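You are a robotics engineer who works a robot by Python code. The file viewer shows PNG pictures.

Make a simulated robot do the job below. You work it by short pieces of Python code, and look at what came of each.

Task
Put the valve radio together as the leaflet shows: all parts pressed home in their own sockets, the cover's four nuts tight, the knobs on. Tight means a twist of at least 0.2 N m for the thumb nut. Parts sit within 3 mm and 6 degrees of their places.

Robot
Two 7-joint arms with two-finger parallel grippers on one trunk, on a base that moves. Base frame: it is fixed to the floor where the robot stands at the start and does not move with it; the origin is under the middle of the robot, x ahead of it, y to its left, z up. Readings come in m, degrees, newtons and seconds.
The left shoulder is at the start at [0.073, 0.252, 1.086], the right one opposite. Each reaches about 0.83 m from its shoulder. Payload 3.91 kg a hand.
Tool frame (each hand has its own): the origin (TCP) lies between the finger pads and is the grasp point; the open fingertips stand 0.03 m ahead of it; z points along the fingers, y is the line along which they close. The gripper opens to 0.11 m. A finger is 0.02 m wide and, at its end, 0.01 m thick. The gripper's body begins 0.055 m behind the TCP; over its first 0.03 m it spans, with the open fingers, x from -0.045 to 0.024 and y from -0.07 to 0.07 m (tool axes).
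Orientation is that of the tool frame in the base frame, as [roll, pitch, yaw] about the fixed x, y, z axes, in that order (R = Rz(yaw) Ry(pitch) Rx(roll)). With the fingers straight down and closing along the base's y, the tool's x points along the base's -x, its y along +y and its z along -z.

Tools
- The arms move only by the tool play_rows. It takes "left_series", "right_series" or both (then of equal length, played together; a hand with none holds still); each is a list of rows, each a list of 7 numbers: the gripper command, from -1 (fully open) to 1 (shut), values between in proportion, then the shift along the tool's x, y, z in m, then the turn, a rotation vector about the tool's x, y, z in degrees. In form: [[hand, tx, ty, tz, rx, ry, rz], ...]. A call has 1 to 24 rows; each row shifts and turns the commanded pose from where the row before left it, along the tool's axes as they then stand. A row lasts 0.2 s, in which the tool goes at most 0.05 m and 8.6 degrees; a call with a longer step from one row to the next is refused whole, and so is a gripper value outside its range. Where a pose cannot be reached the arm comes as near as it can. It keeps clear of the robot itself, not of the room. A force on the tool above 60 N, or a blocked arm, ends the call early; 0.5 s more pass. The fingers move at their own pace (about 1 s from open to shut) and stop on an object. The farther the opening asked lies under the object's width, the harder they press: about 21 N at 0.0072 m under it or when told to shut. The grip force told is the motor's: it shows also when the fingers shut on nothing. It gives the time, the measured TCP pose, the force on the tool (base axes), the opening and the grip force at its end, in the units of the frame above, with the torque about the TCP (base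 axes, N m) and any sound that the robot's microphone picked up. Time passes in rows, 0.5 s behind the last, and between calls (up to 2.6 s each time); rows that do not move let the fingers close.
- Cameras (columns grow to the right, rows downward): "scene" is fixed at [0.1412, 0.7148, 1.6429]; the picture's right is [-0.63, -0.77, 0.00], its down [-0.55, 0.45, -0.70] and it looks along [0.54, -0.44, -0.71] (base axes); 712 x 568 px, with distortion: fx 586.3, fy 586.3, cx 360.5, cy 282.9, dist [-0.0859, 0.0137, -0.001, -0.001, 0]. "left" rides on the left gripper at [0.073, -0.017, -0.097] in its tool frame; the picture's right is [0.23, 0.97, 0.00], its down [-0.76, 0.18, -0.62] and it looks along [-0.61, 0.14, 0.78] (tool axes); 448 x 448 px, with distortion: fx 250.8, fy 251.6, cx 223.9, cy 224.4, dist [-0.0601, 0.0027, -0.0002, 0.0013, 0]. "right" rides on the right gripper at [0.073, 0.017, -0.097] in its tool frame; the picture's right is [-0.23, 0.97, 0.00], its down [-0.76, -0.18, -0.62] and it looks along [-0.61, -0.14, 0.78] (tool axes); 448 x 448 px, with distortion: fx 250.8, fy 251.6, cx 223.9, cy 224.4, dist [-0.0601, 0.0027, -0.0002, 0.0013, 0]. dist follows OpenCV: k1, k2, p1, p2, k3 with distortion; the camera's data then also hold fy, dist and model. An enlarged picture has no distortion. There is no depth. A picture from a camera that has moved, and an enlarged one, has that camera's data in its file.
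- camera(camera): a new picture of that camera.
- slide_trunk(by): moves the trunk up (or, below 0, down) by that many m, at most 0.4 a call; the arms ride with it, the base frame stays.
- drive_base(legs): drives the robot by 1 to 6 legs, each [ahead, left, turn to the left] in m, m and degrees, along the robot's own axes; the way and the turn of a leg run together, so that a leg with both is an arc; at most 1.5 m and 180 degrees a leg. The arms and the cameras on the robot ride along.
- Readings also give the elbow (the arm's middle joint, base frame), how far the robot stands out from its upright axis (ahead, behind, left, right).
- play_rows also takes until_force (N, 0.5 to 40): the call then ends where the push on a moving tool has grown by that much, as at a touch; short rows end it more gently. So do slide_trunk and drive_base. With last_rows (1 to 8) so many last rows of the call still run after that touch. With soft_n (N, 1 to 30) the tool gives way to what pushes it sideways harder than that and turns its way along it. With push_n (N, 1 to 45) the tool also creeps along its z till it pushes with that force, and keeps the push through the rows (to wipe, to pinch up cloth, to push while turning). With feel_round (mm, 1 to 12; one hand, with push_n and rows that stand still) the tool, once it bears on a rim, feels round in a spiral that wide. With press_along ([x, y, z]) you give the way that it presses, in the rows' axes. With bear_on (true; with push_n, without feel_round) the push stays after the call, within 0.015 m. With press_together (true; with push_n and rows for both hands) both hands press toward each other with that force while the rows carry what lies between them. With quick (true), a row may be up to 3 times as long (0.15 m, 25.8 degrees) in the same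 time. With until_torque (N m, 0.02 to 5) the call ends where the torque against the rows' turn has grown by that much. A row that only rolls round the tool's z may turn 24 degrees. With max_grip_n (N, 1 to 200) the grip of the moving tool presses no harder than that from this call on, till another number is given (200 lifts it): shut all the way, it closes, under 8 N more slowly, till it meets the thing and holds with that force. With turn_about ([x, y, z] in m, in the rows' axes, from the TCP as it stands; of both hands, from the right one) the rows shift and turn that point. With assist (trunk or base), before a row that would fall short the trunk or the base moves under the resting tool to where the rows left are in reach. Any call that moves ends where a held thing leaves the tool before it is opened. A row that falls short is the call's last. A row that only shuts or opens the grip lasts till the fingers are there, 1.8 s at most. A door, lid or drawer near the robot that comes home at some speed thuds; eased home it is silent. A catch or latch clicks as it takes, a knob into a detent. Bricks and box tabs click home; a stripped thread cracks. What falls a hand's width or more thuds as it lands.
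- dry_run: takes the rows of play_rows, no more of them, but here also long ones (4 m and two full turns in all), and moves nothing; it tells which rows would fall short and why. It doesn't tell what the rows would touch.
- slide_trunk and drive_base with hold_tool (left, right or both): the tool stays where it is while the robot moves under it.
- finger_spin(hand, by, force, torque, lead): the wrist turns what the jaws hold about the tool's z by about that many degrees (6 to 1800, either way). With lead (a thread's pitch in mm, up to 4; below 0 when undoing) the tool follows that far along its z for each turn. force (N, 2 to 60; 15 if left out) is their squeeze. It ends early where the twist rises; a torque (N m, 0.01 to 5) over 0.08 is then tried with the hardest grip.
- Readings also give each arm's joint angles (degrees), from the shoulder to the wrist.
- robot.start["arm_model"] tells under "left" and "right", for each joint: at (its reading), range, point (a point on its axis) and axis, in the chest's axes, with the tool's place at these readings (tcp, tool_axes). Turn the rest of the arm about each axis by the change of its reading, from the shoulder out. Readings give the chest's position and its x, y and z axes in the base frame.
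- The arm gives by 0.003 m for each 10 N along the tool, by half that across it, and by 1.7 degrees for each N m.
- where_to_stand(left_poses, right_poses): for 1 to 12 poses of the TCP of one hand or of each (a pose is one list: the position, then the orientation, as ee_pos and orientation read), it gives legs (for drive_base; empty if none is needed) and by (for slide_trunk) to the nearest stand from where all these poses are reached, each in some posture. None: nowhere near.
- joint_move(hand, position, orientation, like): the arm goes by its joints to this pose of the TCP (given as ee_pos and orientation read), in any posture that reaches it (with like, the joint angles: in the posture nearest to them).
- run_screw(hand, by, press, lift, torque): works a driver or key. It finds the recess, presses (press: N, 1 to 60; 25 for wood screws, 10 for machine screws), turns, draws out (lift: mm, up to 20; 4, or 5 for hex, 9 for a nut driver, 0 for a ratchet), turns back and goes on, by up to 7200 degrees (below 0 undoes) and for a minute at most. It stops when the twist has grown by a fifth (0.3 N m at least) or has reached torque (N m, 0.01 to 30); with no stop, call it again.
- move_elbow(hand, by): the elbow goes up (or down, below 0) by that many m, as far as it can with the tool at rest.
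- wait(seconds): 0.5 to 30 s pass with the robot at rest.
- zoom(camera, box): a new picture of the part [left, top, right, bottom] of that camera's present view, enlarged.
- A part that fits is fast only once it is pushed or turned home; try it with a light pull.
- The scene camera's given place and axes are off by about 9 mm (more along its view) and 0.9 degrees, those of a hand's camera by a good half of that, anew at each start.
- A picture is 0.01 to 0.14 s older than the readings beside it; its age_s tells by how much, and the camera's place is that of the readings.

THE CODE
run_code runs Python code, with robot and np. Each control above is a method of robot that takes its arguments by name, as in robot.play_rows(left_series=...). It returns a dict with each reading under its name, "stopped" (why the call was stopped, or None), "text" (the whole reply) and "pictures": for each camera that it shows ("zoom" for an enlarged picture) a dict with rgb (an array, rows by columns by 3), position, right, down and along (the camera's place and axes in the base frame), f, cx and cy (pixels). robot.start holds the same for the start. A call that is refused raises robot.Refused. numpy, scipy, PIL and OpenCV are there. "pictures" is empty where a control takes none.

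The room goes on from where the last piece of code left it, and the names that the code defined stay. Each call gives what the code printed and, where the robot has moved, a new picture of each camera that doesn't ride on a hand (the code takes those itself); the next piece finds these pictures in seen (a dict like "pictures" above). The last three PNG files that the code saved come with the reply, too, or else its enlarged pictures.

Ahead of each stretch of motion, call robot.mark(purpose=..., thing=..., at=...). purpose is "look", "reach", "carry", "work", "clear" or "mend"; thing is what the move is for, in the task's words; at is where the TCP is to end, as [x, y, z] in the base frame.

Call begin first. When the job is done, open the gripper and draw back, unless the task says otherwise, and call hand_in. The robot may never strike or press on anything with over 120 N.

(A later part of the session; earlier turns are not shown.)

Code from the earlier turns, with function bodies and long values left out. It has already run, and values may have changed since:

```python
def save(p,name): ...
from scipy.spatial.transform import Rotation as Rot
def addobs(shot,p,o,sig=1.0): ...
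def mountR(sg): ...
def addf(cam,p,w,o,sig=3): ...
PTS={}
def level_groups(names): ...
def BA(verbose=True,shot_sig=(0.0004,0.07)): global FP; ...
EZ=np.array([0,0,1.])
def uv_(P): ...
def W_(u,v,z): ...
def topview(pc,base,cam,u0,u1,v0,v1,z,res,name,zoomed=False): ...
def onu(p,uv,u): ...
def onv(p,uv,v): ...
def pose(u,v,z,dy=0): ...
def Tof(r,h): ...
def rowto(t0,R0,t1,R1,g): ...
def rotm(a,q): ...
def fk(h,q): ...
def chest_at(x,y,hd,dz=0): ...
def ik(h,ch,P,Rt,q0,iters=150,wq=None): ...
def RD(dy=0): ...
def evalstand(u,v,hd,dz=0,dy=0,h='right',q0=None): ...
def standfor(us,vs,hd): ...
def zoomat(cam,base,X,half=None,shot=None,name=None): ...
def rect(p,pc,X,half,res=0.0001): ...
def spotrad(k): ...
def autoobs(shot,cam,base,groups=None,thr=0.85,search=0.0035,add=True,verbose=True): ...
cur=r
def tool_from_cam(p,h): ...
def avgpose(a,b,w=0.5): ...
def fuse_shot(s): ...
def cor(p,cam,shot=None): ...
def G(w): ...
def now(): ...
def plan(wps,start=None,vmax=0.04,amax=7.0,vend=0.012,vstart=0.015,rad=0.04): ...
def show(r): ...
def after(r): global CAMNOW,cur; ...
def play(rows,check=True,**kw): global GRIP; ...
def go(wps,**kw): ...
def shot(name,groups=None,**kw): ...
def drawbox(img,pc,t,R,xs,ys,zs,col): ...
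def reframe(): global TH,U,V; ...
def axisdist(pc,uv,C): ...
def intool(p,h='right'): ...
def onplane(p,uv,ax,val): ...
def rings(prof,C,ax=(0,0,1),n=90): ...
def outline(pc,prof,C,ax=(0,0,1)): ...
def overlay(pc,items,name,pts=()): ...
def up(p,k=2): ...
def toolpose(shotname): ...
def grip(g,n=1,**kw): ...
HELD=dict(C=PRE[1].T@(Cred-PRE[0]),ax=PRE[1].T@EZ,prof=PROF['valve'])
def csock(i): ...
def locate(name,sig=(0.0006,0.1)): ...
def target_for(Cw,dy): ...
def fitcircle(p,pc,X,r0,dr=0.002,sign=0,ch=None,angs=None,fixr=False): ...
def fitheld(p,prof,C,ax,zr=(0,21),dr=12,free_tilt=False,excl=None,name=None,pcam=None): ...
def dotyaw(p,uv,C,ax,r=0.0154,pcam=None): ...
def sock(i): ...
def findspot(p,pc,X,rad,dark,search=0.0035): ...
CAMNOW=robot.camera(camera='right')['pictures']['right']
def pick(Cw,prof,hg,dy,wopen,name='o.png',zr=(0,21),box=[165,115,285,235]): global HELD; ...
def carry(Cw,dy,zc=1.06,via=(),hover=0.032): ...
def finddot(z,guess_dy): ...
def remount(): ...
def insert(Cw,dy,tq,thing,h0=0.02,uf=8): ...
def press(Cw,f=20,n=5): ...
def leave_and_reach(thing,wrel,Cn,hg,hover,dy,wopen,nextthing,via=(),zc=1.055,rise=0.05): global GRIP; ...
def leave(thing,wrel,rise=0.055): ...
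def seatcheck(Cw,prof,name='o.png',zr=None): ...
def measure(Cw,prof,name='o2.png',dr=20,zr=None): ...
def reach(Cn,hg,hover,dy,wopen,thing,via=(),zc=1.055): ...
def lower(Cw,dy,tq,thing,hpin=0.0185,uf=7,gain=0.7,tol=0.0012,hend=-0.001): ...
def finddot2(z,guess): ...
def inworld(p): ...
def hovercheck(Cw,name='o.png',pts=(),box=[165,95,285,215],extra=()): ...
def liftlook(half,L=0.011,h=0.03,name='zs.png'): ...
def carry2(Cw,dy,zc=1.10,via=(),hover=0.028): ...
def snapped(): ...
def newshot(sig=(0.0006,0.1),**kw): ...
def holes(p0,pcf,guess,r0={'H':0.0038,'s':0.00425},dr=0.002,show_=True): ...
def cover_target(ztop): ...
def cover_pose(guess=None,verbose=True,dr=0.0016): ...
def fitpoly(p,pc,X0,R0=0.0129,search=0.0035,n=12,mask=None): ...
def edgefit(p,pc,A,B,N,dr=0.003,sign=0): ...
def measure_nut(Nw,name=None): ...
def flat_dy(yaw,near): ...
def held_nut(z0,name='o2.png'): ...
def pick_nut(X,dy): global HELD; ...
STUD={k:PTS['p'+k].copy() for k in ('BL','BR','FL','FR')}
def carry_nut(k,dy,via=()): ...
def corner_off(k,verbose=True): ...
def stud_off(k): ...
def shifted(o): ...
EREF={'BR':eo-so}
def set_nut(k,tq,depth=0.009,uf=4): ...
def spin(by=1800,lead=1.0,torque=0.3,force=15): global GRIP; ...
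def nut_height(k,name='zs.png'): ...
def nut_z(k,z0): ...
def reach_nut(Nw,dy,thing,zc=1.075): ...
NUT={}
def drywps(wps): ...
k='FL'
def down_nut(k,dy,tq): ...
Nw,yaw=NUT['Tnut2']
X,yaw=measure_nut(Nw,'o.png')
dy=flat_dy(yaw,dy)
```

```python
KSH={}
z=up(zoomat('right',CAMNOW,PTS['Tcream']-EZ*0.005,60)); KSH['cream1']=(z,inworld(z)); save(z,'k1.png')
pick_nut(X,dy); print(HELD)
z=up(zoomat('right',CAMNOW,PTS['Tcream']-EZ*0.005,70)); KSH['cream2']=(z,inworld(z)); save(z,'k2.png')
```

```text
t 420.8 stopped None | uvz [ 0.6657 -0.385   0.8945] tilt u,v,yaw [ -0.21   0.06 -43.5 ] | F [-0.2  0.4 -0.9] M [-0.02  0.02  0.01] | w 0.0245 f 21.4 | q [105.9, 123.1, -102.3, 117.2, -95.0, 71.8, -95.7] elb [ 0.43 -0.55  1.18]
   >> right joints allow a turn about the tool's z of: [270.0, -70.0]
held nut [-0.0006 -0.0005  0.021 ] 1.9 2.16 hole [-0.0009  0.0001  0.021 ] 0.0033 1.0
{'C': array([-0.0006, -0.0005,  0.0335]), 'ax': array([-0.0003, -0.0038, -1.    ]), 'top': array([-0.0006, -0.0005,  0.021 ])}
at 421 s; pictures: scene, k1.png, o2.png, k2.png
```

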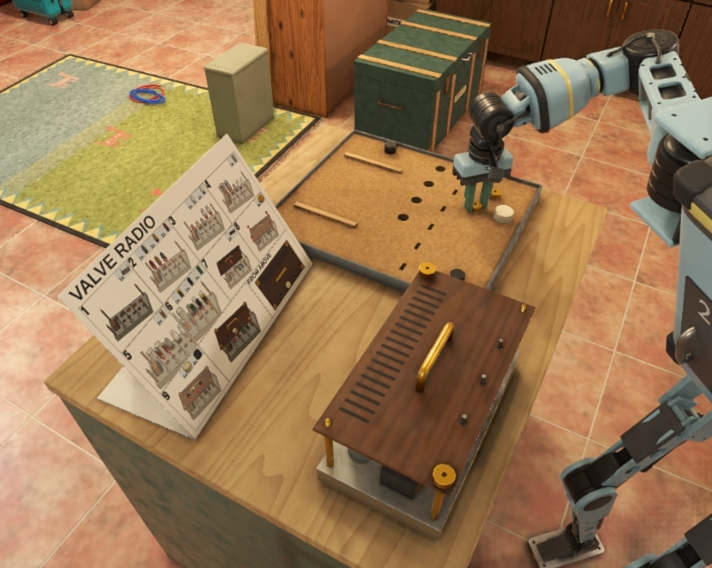

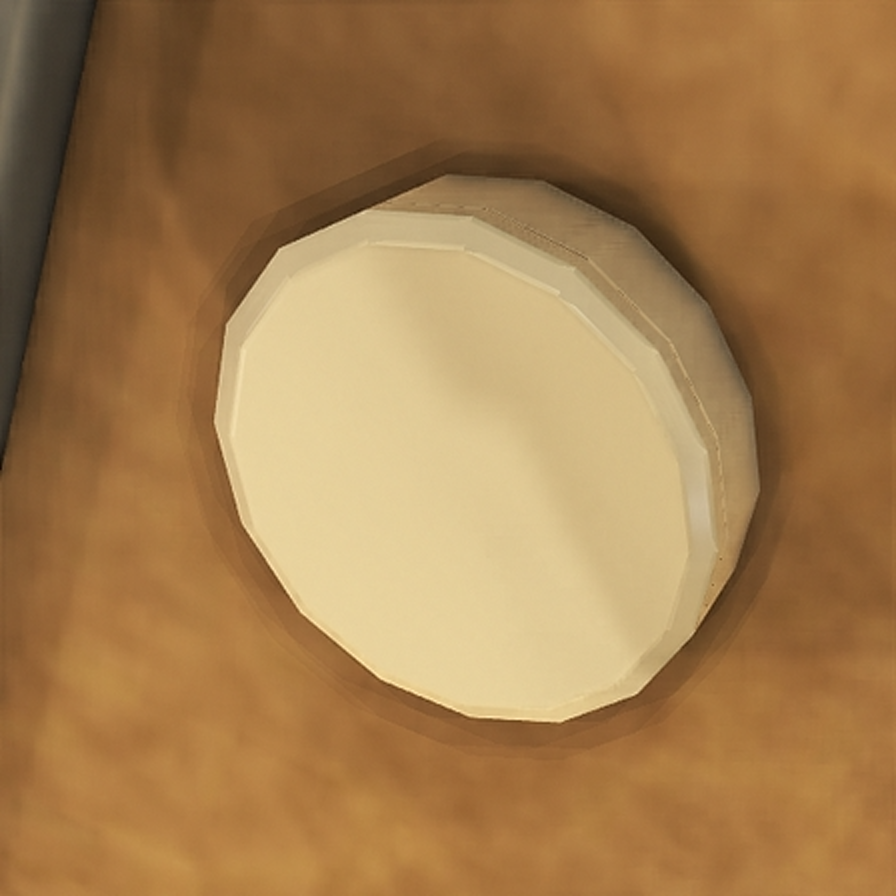

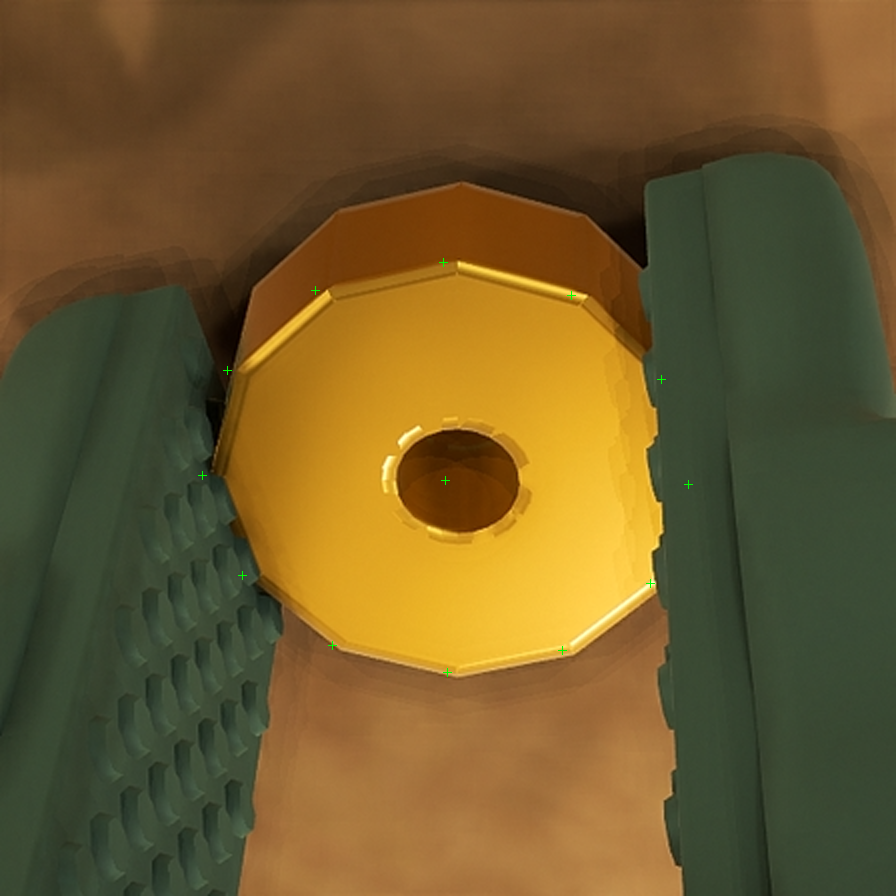

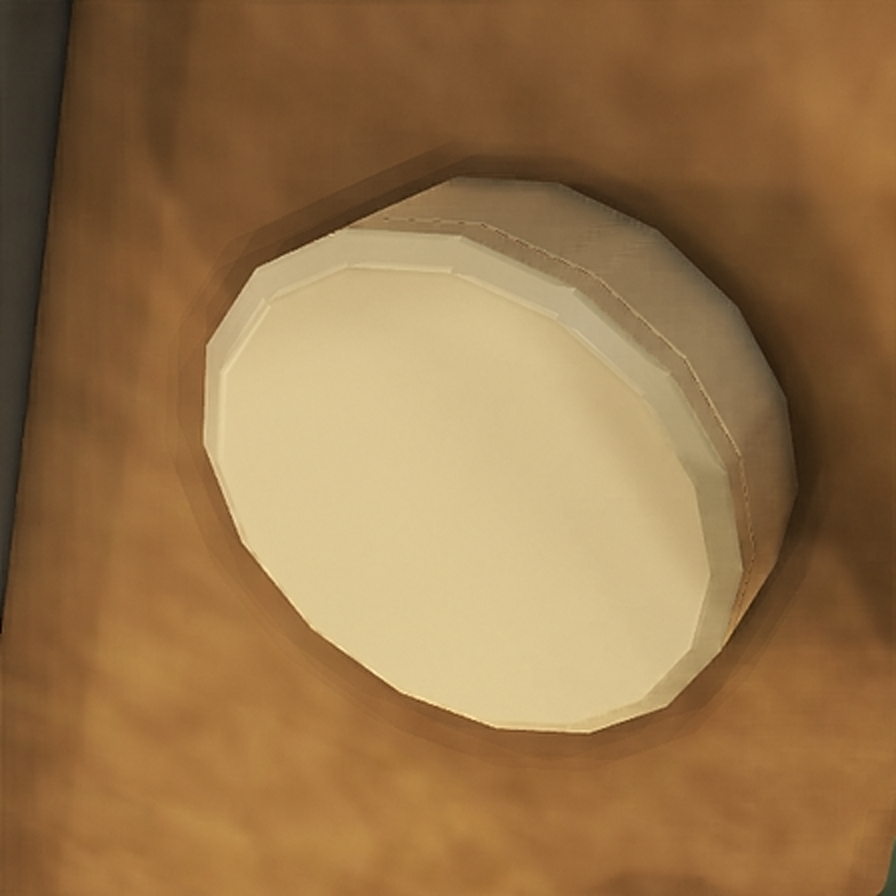

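```python
HELD['top']=np.array([-0.0009,0.0001,0.021]); HELD['C']=HELD['top']+np.array([0,0,0.0125]); HELD['ax']=np.array([0,0,-1.0])
k='BL'; dy=15; t,R=now()
tp,Rp=target_for(STUD[k]-EZ*0.009,dy)
d=drywps([(np.r_[t[:2],1.082],R),(np.r_[tp[:2],1.082],Rp),(tp,Rp)]); print(d)
assert 'every row is in reach' in d
carry_nut(k,dy)
so=stud_off(k); eo=corner_off(k); print(so,eo); EREF[k]=eo-so; tq=shifted(so)
print('nut rel stud',uv_(tq[0]+tq[1]@HELD['C']-STUD[k])*1000)
save(up(CAMNOW),'c.png')
```

```text
every row is in reach
rows 22
t 425.6 stopped None | uvz [0.6303 0.2813 1.0732] tilt u,v,yaw [ 0.32 -0.33 14.94] | F [ 0.  -0.7 -0.6] M [-0.01  0.    0.03] | w 0.0245 f 21.0 | q [117.9, 10.4, -81.2, 48.5, -93.0, 100.2, -110.4] elb [ 0.57 -0.02  1.21]
   >> right joints allow a turn about the tool's z of: [280.0, -60.0]
  stud tip [ 0.5 -0. ] 2.12 0.87
  edge u [(0.002, -0.1, 0.62), (0.018, -0.1, 0.53), (0.034, -0.05, 1.0), (0.05, -0.1, 1.0), (0.066, -0.05, 1.0)]
  edge v [(0.002, 0.0, 0.95), (0.018, 0.05, 1.0), (0.034, 0.05, 1.0), (0.05, 0.0, 1.0), (0.066, 0.0, 1.0)]
[ 0.0005 -0.    ] [-0.0001  0.    ]
nut rel stud [-2.0781 -0.0318 39.9018]
at 426 s; pictures: scene, o.png, c.png
```

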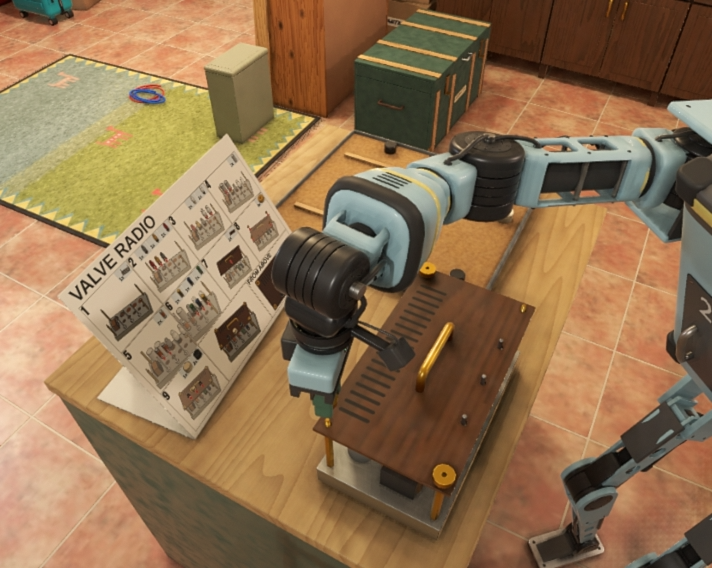

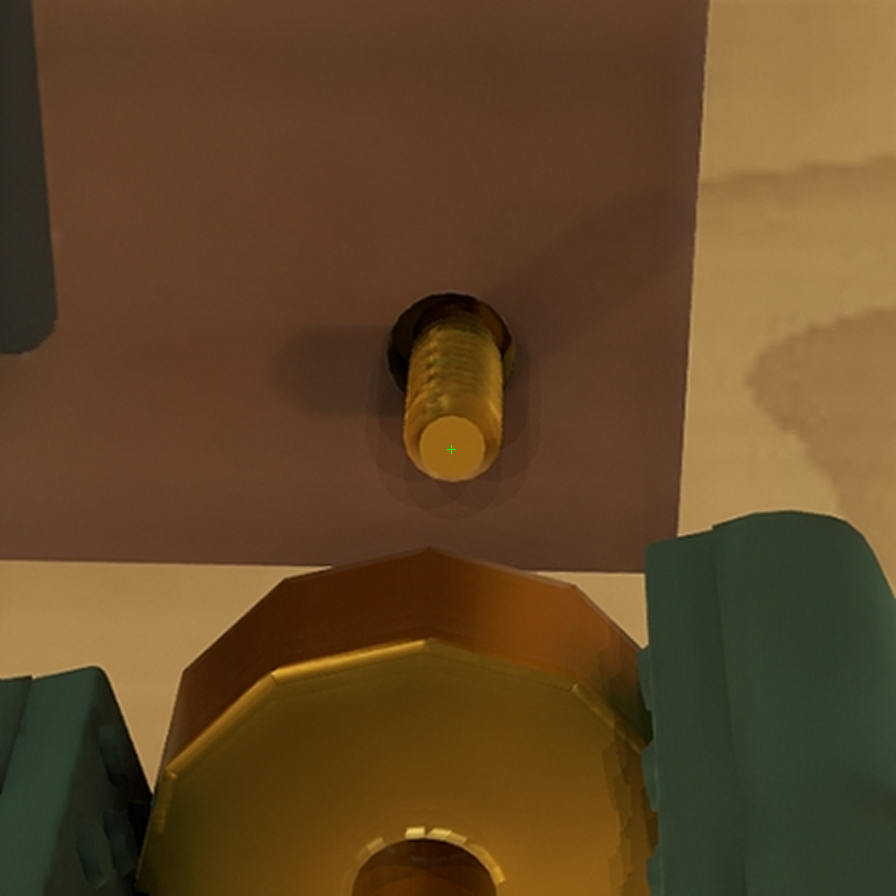

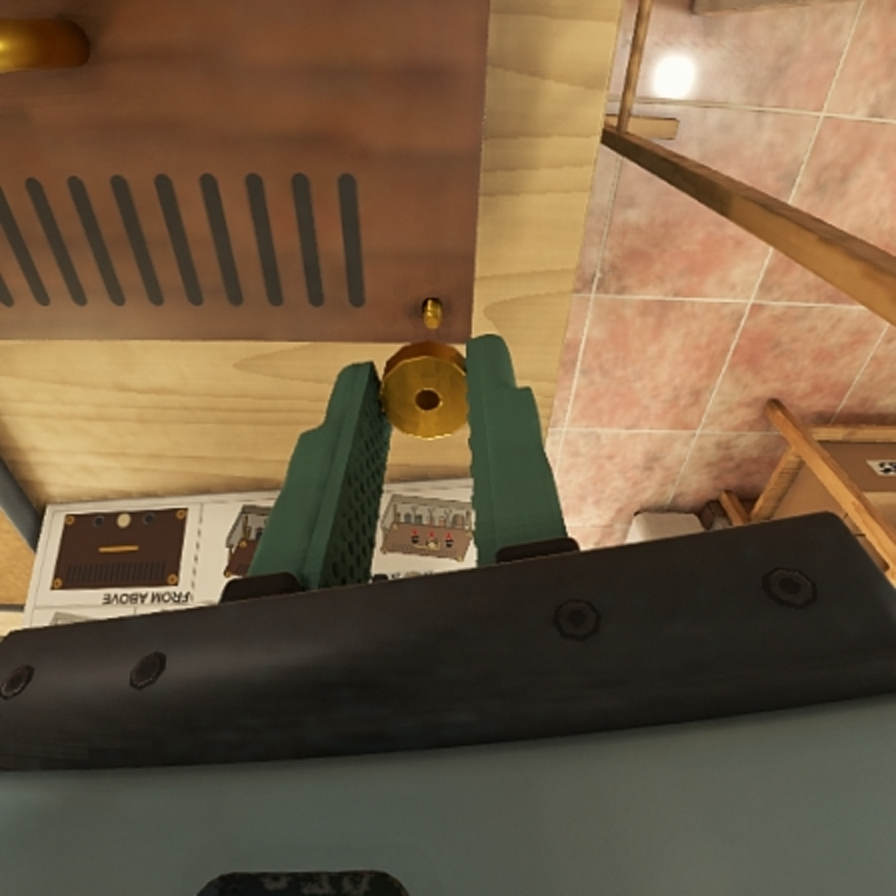

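```python
def down_nut(k,dy,tq,h=0.005):
    tp,Rp=target_for(STUD[k]+EZ*h,dy); e=tq[0]+tq[1]@HELD['C']-STUD[k]; tp=tp+0.3*np.r_[e[:2],0]
    go([(tp+EZ*0.012,Rp,1.0,0.005),(tp,Rp,1.0)],start=tq,vmax=0.009,vstart=0.008,vend=0.004,check=False)
    eo=corner_off(k); tq=shifted(eo-EREF[k]); print('nut rel stud',uv_(tq[0]+tq[1]@HELD['C']-STUD[k])*1000)
    t,R=now(); print('by reading',uv_(t+R@HELD['C']-STUD[k])*1000); return tq
tq=down_nut(k,dy,tq,0.007)
save(up(zoomat('right',CAMNOW,STUD[k],60)),'c.png')
```

```text
t 426.9 stopped None | uvz [0.6316 0.2804 1.0388] tilt u,v,yaw [ 0.15  0.1  14.91] | F [-0.5  0.3 -1.5] M [-0.03  0.01  0.04] | w 0.0245 f 20.6 | q [114.9, 11.3, -82.0, 50.1, -93.8, 97.6, -109.9] elb [ 0.57 -0.02  1.19]
   >> right joints allow a turn about the tool's z of: [280.0, -60.0]
  edge u [(0.002, 0.25, 0.2), (0.018, 0.35, 0.07), (0.034, -0.3, 0.2), (0.05, -0.2, 1.0), (0.066, -0.15, 1.0)]
  edge v [(0.002, 0.1, 0.25), (0.018, 0.0, 0.93), (0.034, 0.0, 1.0), (0.05, 0.0, 1.0), (0.066, -0.05, 1.0)]
nut rel stud [-0.8603 -1.0461  5.5019]
by reading [-0.49   -1.0471  5.5019]
at 427 s; pictures: scene, c.png
```

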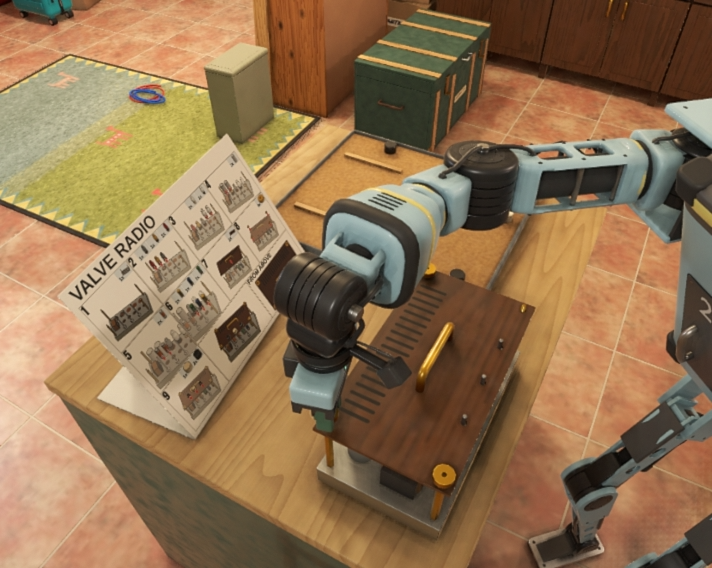

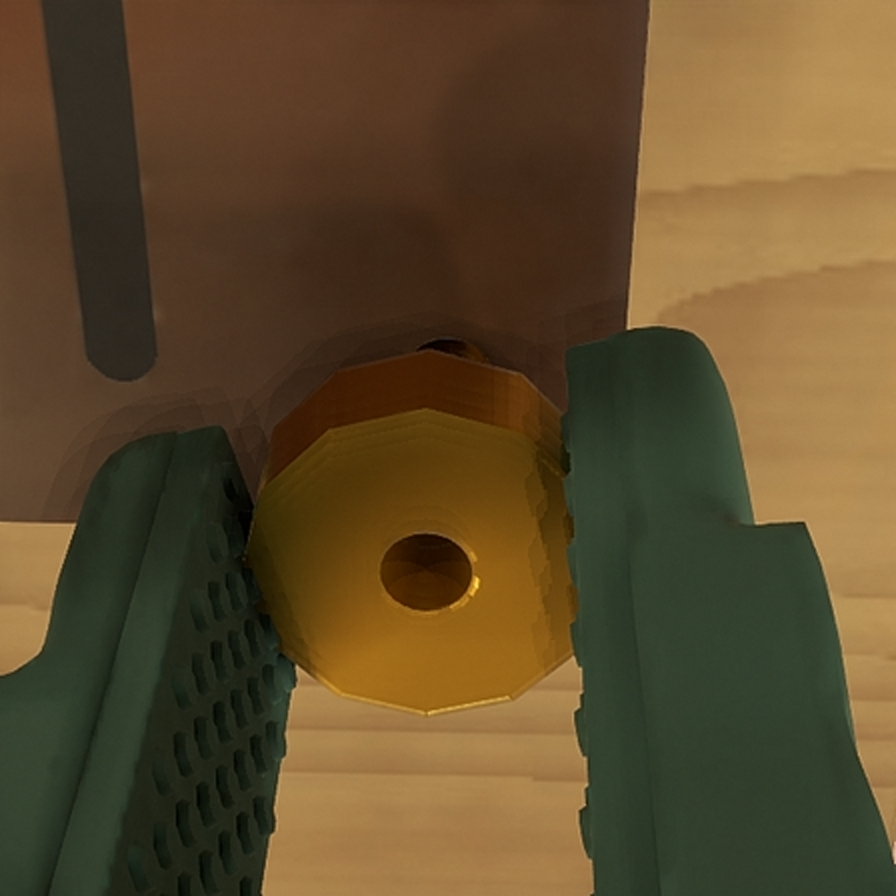

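```python
tq=set_nut(k,tq)
t,R=now(); print('by reading',uv_(t+R@HELD['C']-STUD[k])*1000)
save(up(zoomat('right',CAMNOW,STUD[k],60)),'c.png')
```

```text
t 428.7 stopped stopped in row 6 (right hand): the force on the tool changed by as much as was asked; the commanded pose now lies on the row's line, as far along as the tool got | uvz [0.6317 0.2818 1.0288] tilt u,v,yaw [ 0.22  0.06 14.95] | F [0.2 0.  0.3] M [ 0.01 -0.01 -0.01] | w 0.0245 f 20.9 | q [114.0, 11.2, -82.3, 49.8, -94.2, 96.6, -110.1] elb [ 0.58 -0.02  1.19]
   >> right joints allow a turn about the tool's z of: [280.0, -60.0] / stopped in row 6 (right hand): the force on the tool changed by as much as was asked; the commanded pose now lies on the row's line, as far along as the tool got
nut rel stud [-0.911   0.1225 -4.5559]
by reading [-0.3158  0.3715 -4.5559]
at 429 s; pictures: scene, c.png
```

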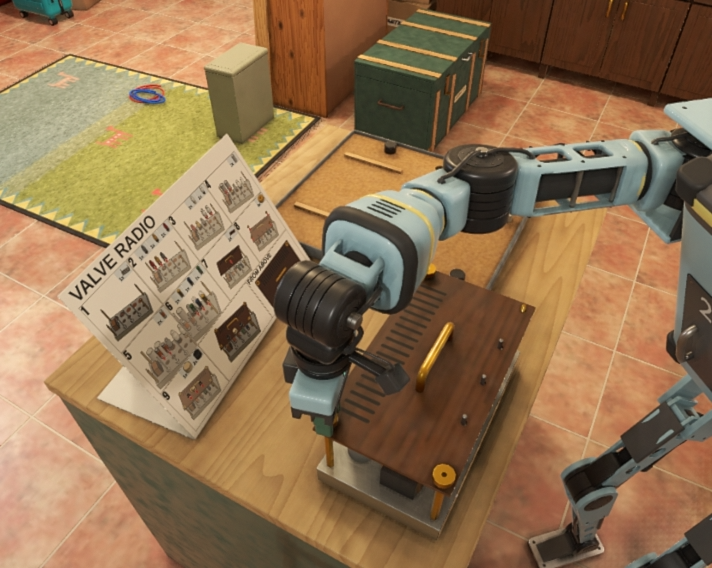

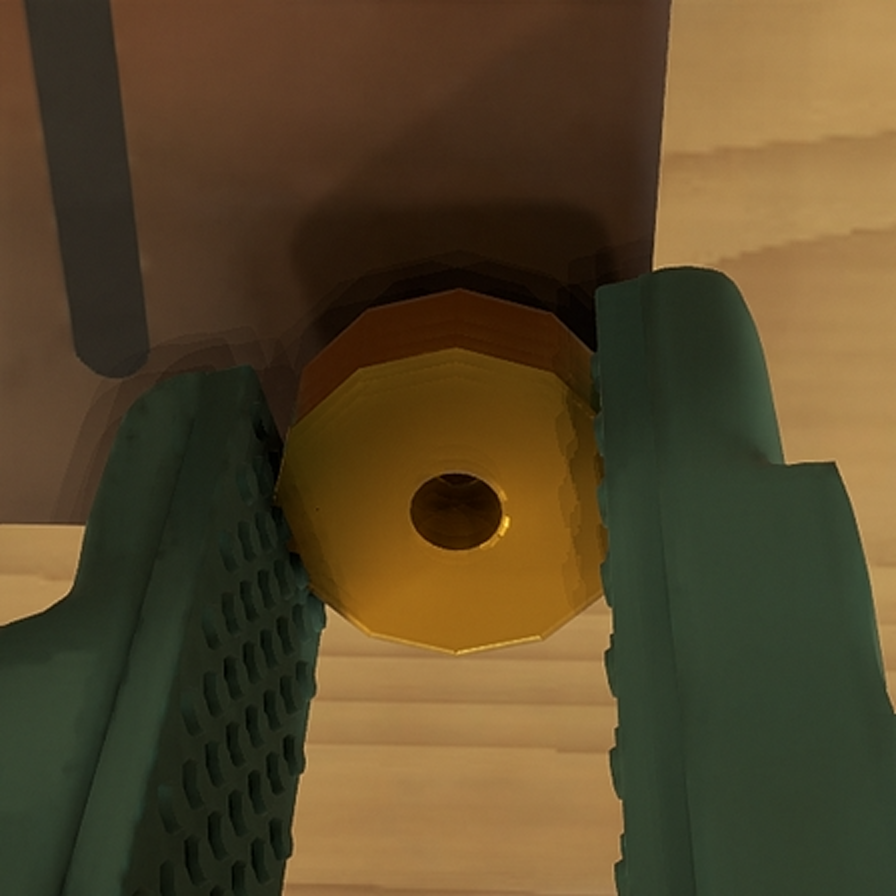

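```python
r=spin(by=675,lead=1.0,torque=0.255)
nut_z(k,1.006)
```

```text
t 464.4 stopped None | uvz [0.6339 0.283  1.0261] tilt u,v,yaw [  -0.53    0.35 -119.9 ] | F [-0.3  0.1  0.3] M [-0.   -0.01 -0.02] | w 0.0385 f 0.0 | q [113.5, 10.7, -81.5, 48.5, -94.8, 96.9, 23.9] elb [ 0.57 -0.02  1.18]
   >> fingers rolled: 675.0 / strokes: 5
scene: nut top z 1.0054 sideways 0.6 vertices 16.5 1.44
hand:  (-0.4, 1.0033) 15.4 stud in tool [-0.0014 -0.0001  0.0263]
at 464 s; pictures: scene, 1566_zoom.png, 1567_zoom.png
```

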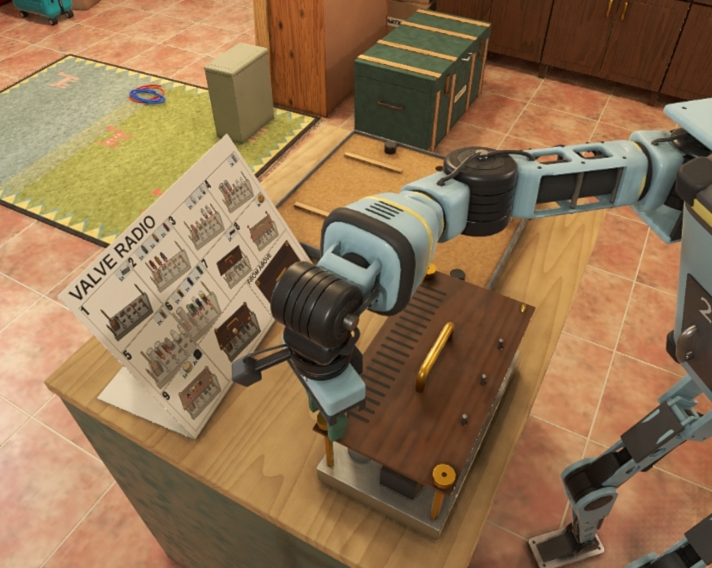

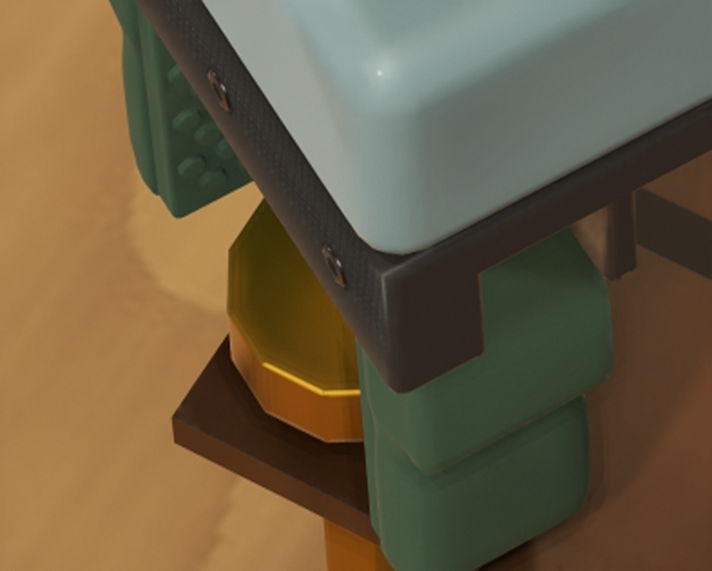

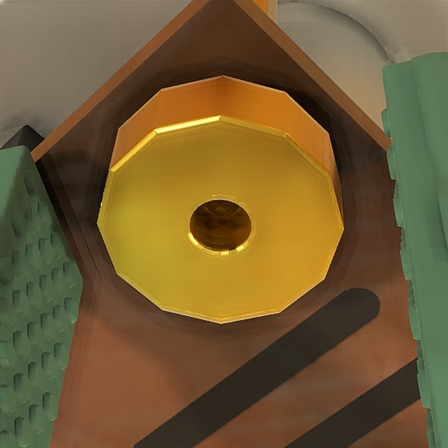

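```python
r=spin(by=1300,lead=1.0,torque=0.255)
nut_z(k,1.003)
```

```text
t 516.8 stopped the twist at the wrist rose to the torque asked for | uvz [0.6332 0.2807 1.0256] tilt u,v,yaw [  0.87  -0.37 159.94] | F [ 0.8  0.5 -0.2] M [ 0.02 -0.04  0.01] | w 0.0399 f 0.0 | q [113.1, 11.1, -80.9, 49.4, -95.3, 96.8, 104.4] elb [ 0.57 -0.02  1.18]
   >> fingers rolled: 790.0 / strokes: 7 / stopped: the twist at the wrist rose to the torque asked for
scene: nut top z 1.0025 sideways -0.2 vertices 27.2 2.47
hand:  (0.6, 1.0022) 25.6 stud in tool [-0.0004 -0.0009  0.0258]
at 517 s; pictures: scene, 1571_zoom.png, 1572_zoom.png
```

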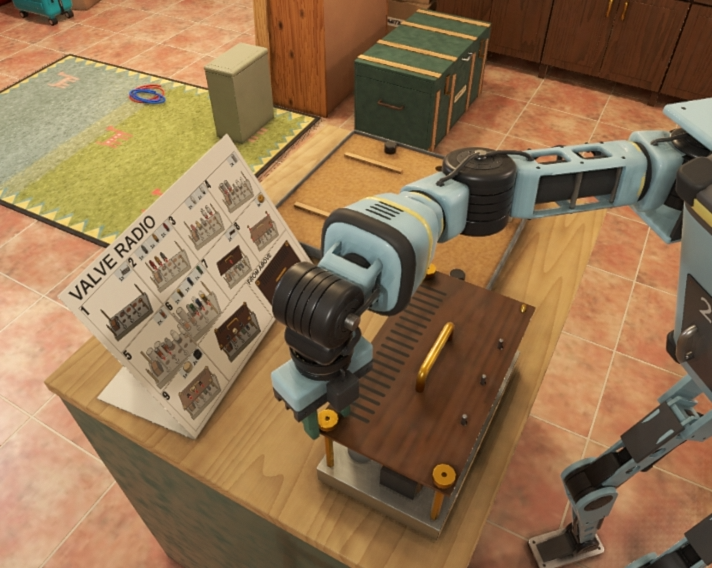

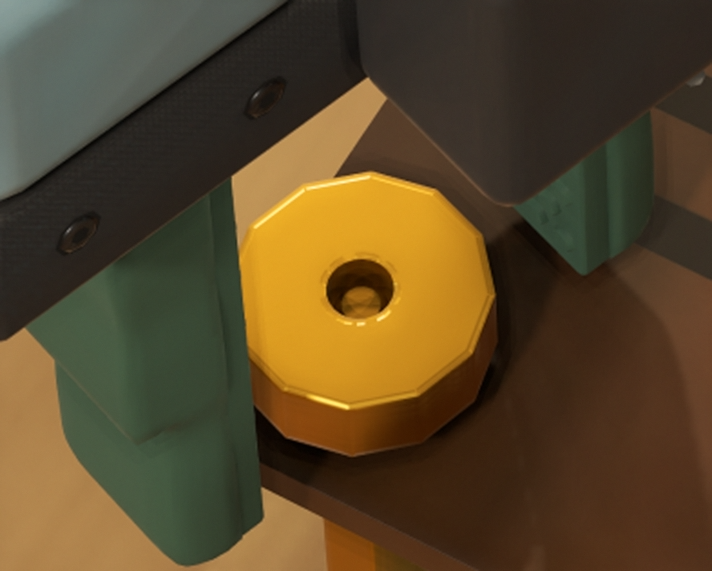

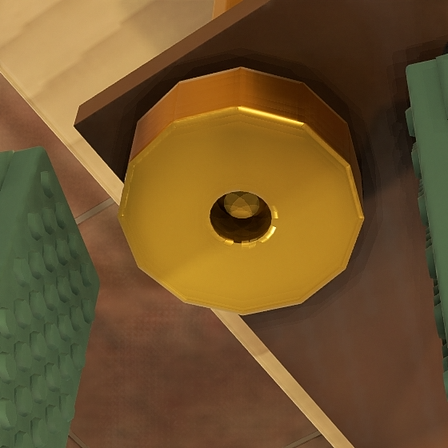

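```python
Nw,yaw=NUT['Tnut4']; dy=flat_dy(yaw,-62); print(dy)
t,R=now()
for j in robot.start['arm_model']['right']['joints'] if 'joints' in robot.start['arm_model']['right'] else []: print(j['range'])
print(robot.start['arm_model']['right'].keys())
base=[(np.r_[t[:2],1.075],R),(np.r_[Nw[:2],1.075],RD(dy)),(Nw+EZ*0.021,RD(dy))]
print(drywps(base))
for dy2 in (0,30,60):
    print(dy2,drywps(base+[(np.r_[Nw[:2],1.082],RD(dy)),(np.r_[STUD['FR'][:2],1.082],RD(dy2)),(np.r_[STUD['FR'][:2],1.024],RD(dy2))]))
```

```text
-62.270585794283136
dict_keys(['at', 'range', 'point', 'axis', 'slides', 'tcp', 'tool_axes'])
every row is in reach
0 right hand would fall short: row 5, 6 (row 5: joint 4 at its end (1 is at the shoulder); short by 0.218 m and 30.0 degrees; another posture of the arm reaches the last pose; with assist the robot looks for a place from which the rows are in reach)
30 right hand would fall short: row 5, 6 (row 5: joint 4 at its end (1 is at the shoulder); short by 0.219 m and 44.0 degrees; another posture of the arm reaches the last pose; with assist the robot looks for a place from which the rows are in reach)
60 right hand would fall short: row 5, 6 (row 5: joint 4 at its end (1 is at the shoulder); short by 0.224 m and 60.0 degrees; another posture of the arm reaches the last pose; with assist the robot looks for a place from which the rows are in reach)
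at 517 s; pictures: scene
```

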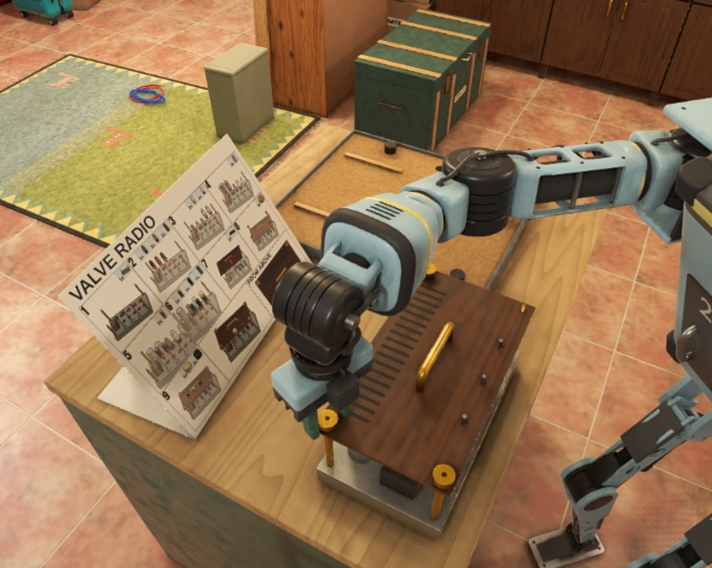

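```python
print(robot.start['arm_model']['right']['range'])
for dy2 in (0,30,60):
    print(dy2,drywps(base+[(np.r_[Nw[:2],1.082],RD(dy)),(W_(0.66,-0.2,1.082),RD(-20)),(W_(0.58,-0.03,1.082),RD(dy2)),(np.r_[STUD['FR'][:2],1.082],RD(dy2)),(np.r_[STUD['FR'][:2],1.024],RD(dy2))]))
print(cur['text'] if isinstance(cur,dict) and 'text' in cur else type(cur))
```

```text
[[-66.0, 170.0], [-23.0, 147.0], [-147.0, 147.0], [2.0, 144.0], [-164.0, 164.0], [-115.0, 115.0], [-172.0, 172.0]]
0 every row is in reach
30 every row is in reach
60 every row is in reach
t: 516.8
left_ee_pos: [0.0216, 0.3653, 1.2699]
left_orientation: [-179.9, 0.0, -110.2]
left_wrist_force: [1.2, -0.1, -0.3]
left_mean force: [-0.1, -0.16, 0.13]
left_moment: [-0.04, -0.02, 0.02]
left_gripper_width: 0.1102
left_finger_force: 0.1
left_joint angles: [12.2, 139.3, 42.5, 110.5, 143.3, -90.9, 45.2]
left_elbow: [-0.2506, 0.225, 1.4296]
right_ee_pos: [0.4701, 0.5091, 1.0255]
right_orientation: [-179.8, 0.6, 3.2]
right_wrist_force: [0.5, 0.8, -0.2]
right_mean force: [-0.1, -0.16, 0.02]
right_moment: [0.04, -0.03, 0.01]
right_gripper_width: 0.0399
right_finger_force: 0.0
right_joint angles: [113.1, 11.1, -80.9, 49.4, -95.3, 96.8, 104.4]
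right_elbow: [0.5353, 0.2075, 1.1849]
trunk travel left (down, up): [-0.434, 0.08]
robot x, y, heading: [0.1286, -0.0488, 69.6]
stands out: [0.706, 0.28, 0.534, 0.361]
chest position: [0.1443, -0.0195, 1.1823]
chest axes: [[0.3203, 0.8639, -0.3887], [-0.9376, 0.3477, 0.0], [0.1351, 0.3645, 0.9214]]
fingers rolled: 790.0
strokes: 7
stopped: the twist at the wrist rose to the torque asked for
at 517 s; pictures: scene
```

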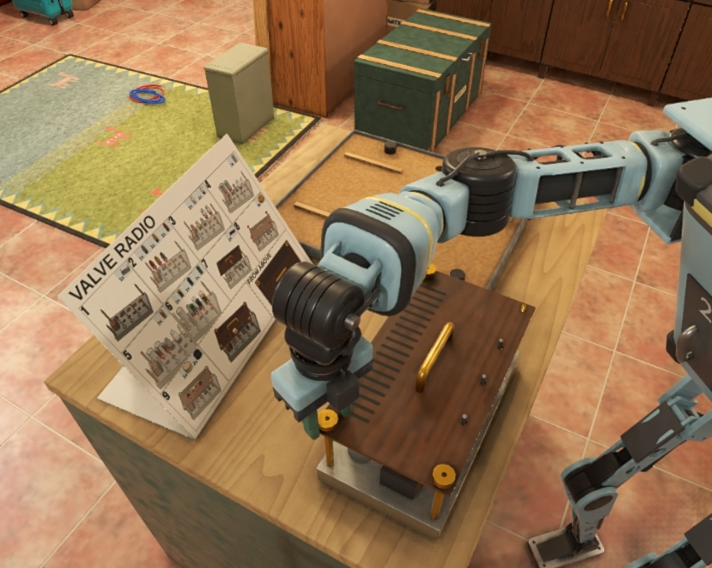

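```python
reach_nut(Nw,dy,'thumb nut')
X,yaw=measure_nut(Nw,'o.png'); dy=flat_dy(yaw,dy); print(dy)
z=up(zoomat('right',CAMNOW,PTS['Tcream']-EZ*0.005,60)); KSH['cream3']=(z,inworld(z)); save(z,'k1.png')
save(up(CAMNOW),'c.png')
```

```text
rows 27
t 523.1 stopped None | uvz [ 0.6428 -0.4478  0.9334] tilt u,v,yaw [  0.06   0.2  -62.36] | F [-0.7  0.3 -0.3] M [-0.03 -0.02  0.02] | w 0.0415 f 0.0 | q [108.9, 134.2, -97.9, 116.4, -92.0, 78.9, -89.1] elb [ 0.36 -0.57  1.18]
   >> right joints allow a turn about the tool's z of: [260.0, -80.0]
nut [ 0.6453 -0.4495  0.8735] moved [1.1 1.3 0. ] vertices at 12.4 2.39
-62.57441981518038
at 523 s; pictures: scene, o.png, k1.png, c.png
```

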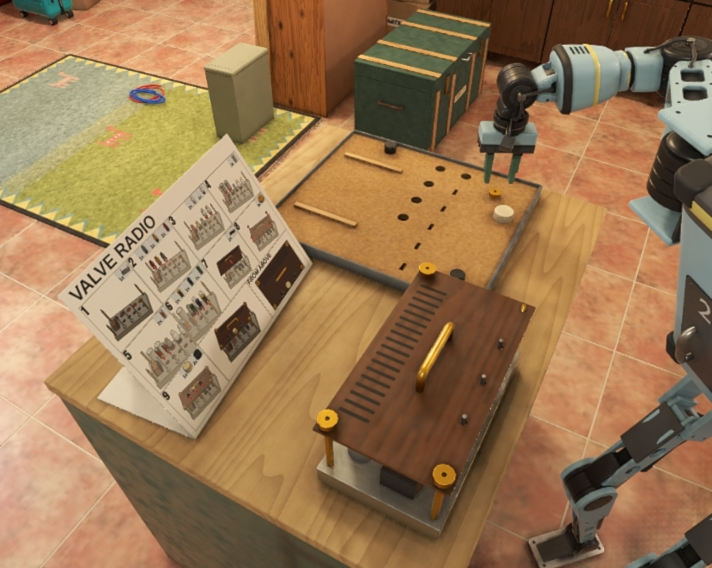

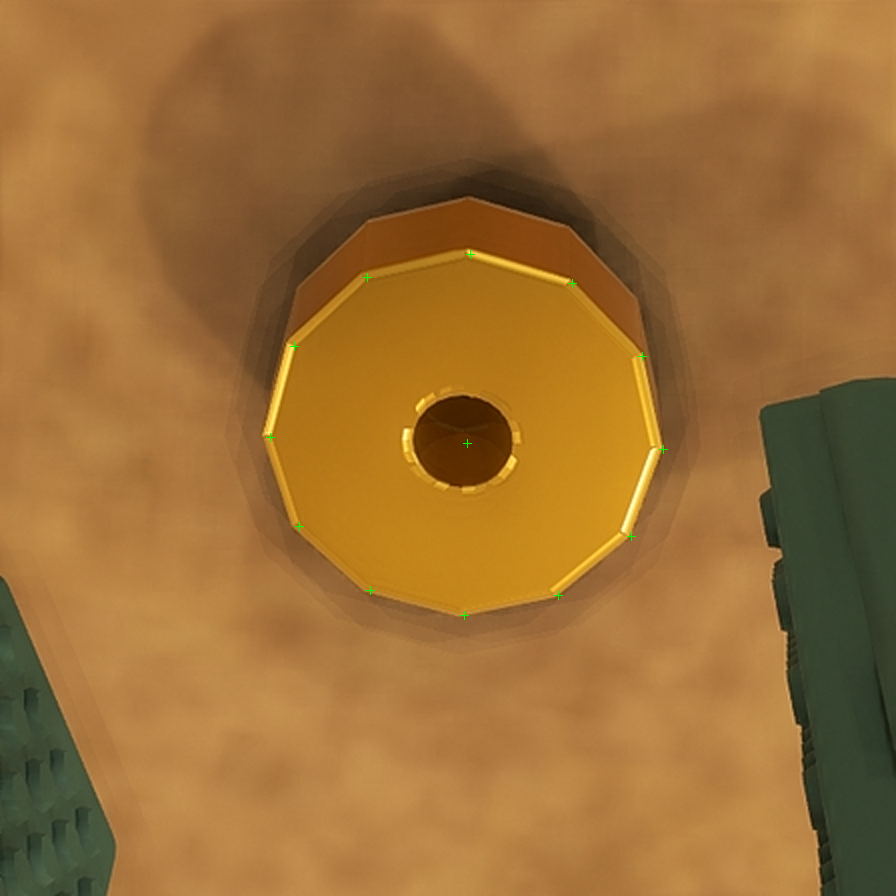

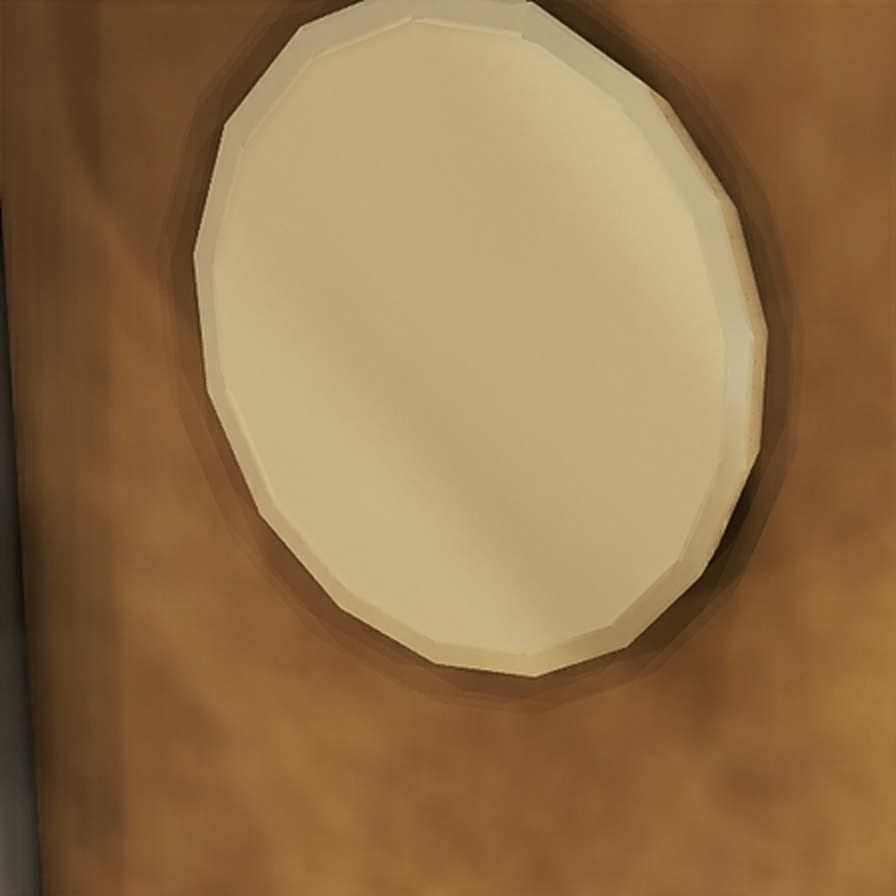

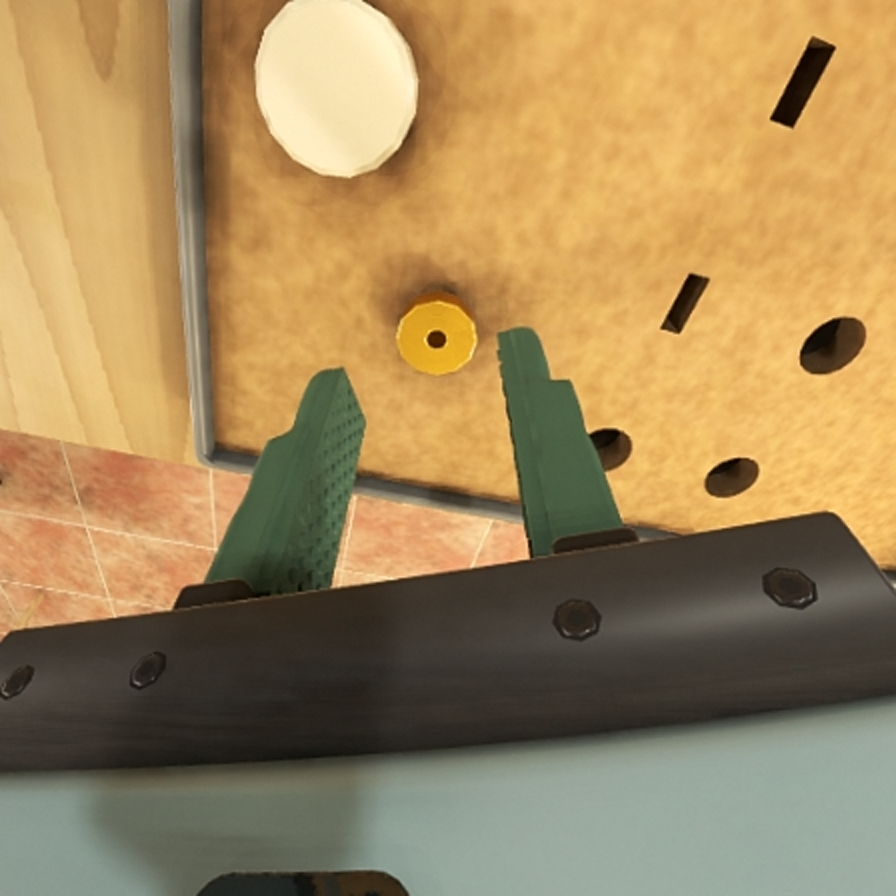

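```python
t,R=now(); e=np.r_[(t-Nw)[:2],0]; print(uv_(e)*1000)
pick_nut(X+0.4*e,dy); print(HELD)
```

```text
[-1.3929  2.9794  0.    ]
t 524.9 stopped None | uvz [ 0.6438 -0.4501  0.8943] tilt u,v,yaw [ -0.16  -0.25 -62.37] | F [0.8 0.5 0.3] M [ 0.03 -0.01  0.05] | w 0.0246 f 20.6 | q [111.7, 132.4, -106.3, 114.4, -96.8, 74.2, -88.3] elb [ 0.37 -0.57  1.17]
   >> right joints allow a turn about the tool's z of: [260.0, -80.0]
held nut [-0.0006 -0.0006  0.0207] 12.4 1.87 hole [-0.0009 -0.0002  0.0208] 0.0034 1.0
{'C': array([-0.0006, -0.0006,  0.0332]), 'ax': array([-0.005 , -0.0001, -1.    ]), 'top': array([-0.0006, -0.0006,  0.0207])}
at 525 s; pictures: scene, o2.png
```

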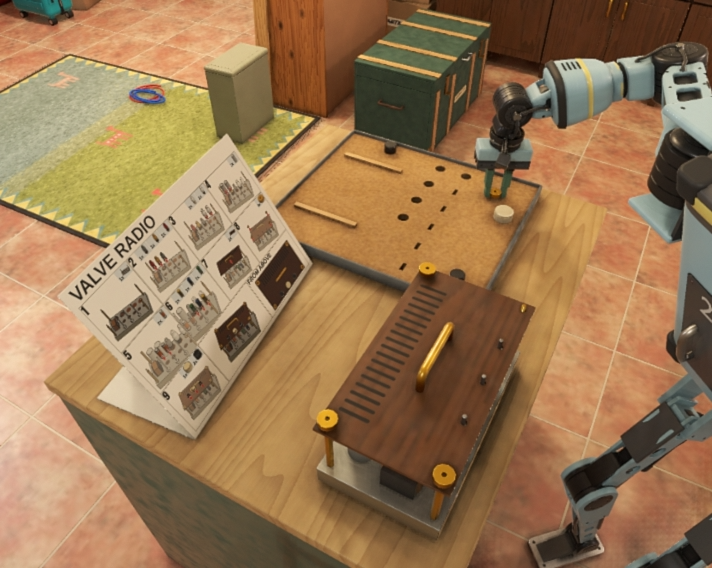

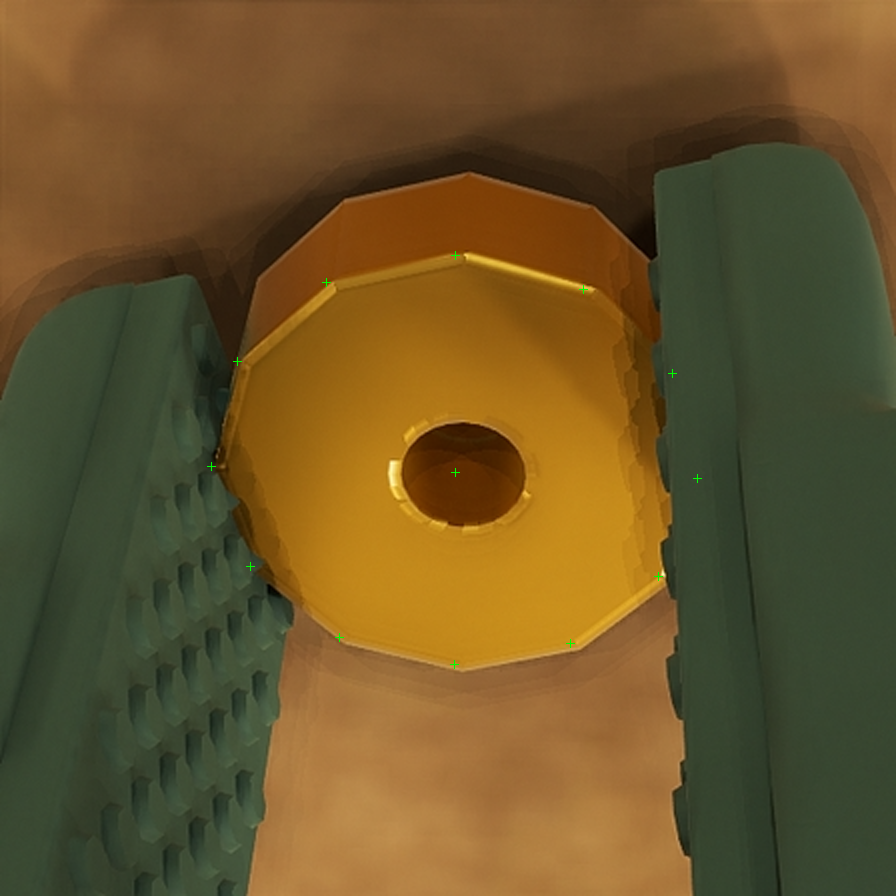

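```python
HELD['top']=np.array([-0.0009,-0.0001,0.0208]); HELD['C']=HELD['top']+np.array([0,0,0.0125]); HELD['ax']=np.array([-0.002,0,-1.0])
k='FR'; dy=15; t,R=now()
tp,Rp=target_for(STUD[k]+EZ*0.036,dy)
robot.mark(purpose='carry',thing='thumb nut',at=[float(x) for x in target_for(STUD[k],dy)[0]])
zc=1.082
wps=[(t+EZ*0.02,R,1.0,0.005),(W_(0.65,-0.40,zc-0.01),RD(-45),1.0,0.09),(W_(0.63,-0.10,zc),RD(0),1.0,0.14),(np.r_[tp[:2],zc],Rp,1.0,0.02),(tp,Rp,1.0)]
rows=plan(wps,vmax=0.049,vstart=0.012,vend=0.008); print('rows',len(rows))
tt,RR=t.copy(),R.copy()
for r_ in rows:
    tt=tt+RR@np.array(r_[1:4]); RR=RR@Rot.from_rotvec(np.radians(r_[4:])).as_matrix(); print(uv_(tt).round(3),round(float(np.hypot(*(uv_(tt)[:2]-[0.32,-0.235]))),3))
print(robot.dry_run(right_series=rows[:24])['text'])
```

```text
rows 18
[ 0.644 -0.45   0.906] 0.389
[ 0.644 -0.446  0.928] 0.387
[ 0.646 -0.436  0.959] 0.383
[ 0.647 -0.422  1.   ] 0.377
[ 0.648 -0.398  1.041] 0.366
[ 0.647 -0.362  1.065] 0.351
[ 0.645 -0.32   1.074] 0.335
[ 0.642 -0.274  1.076] 0.324
[ 0.638 -0.228  1.078] 0.319
[ 0.632 -0.183  1.079] 0.317
[ 0.619 -0.14   1.08 ] 0.314
[ 0.596 -0.099  1.082] 0.307
[ 0.563 -0.071  1.082] 0.294
[ 0.531 -0.055  1.082] 0.277
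[ 0.505 -0.043  1.082] 0.266
[ 0.485 -0.034  1.082] 0.26
[ 0.472 -0.028  1.077] 0.257
[ 0.472 -0.028  1.069] 0.257
every row is in reach
at 525 s; pictures: scene
```

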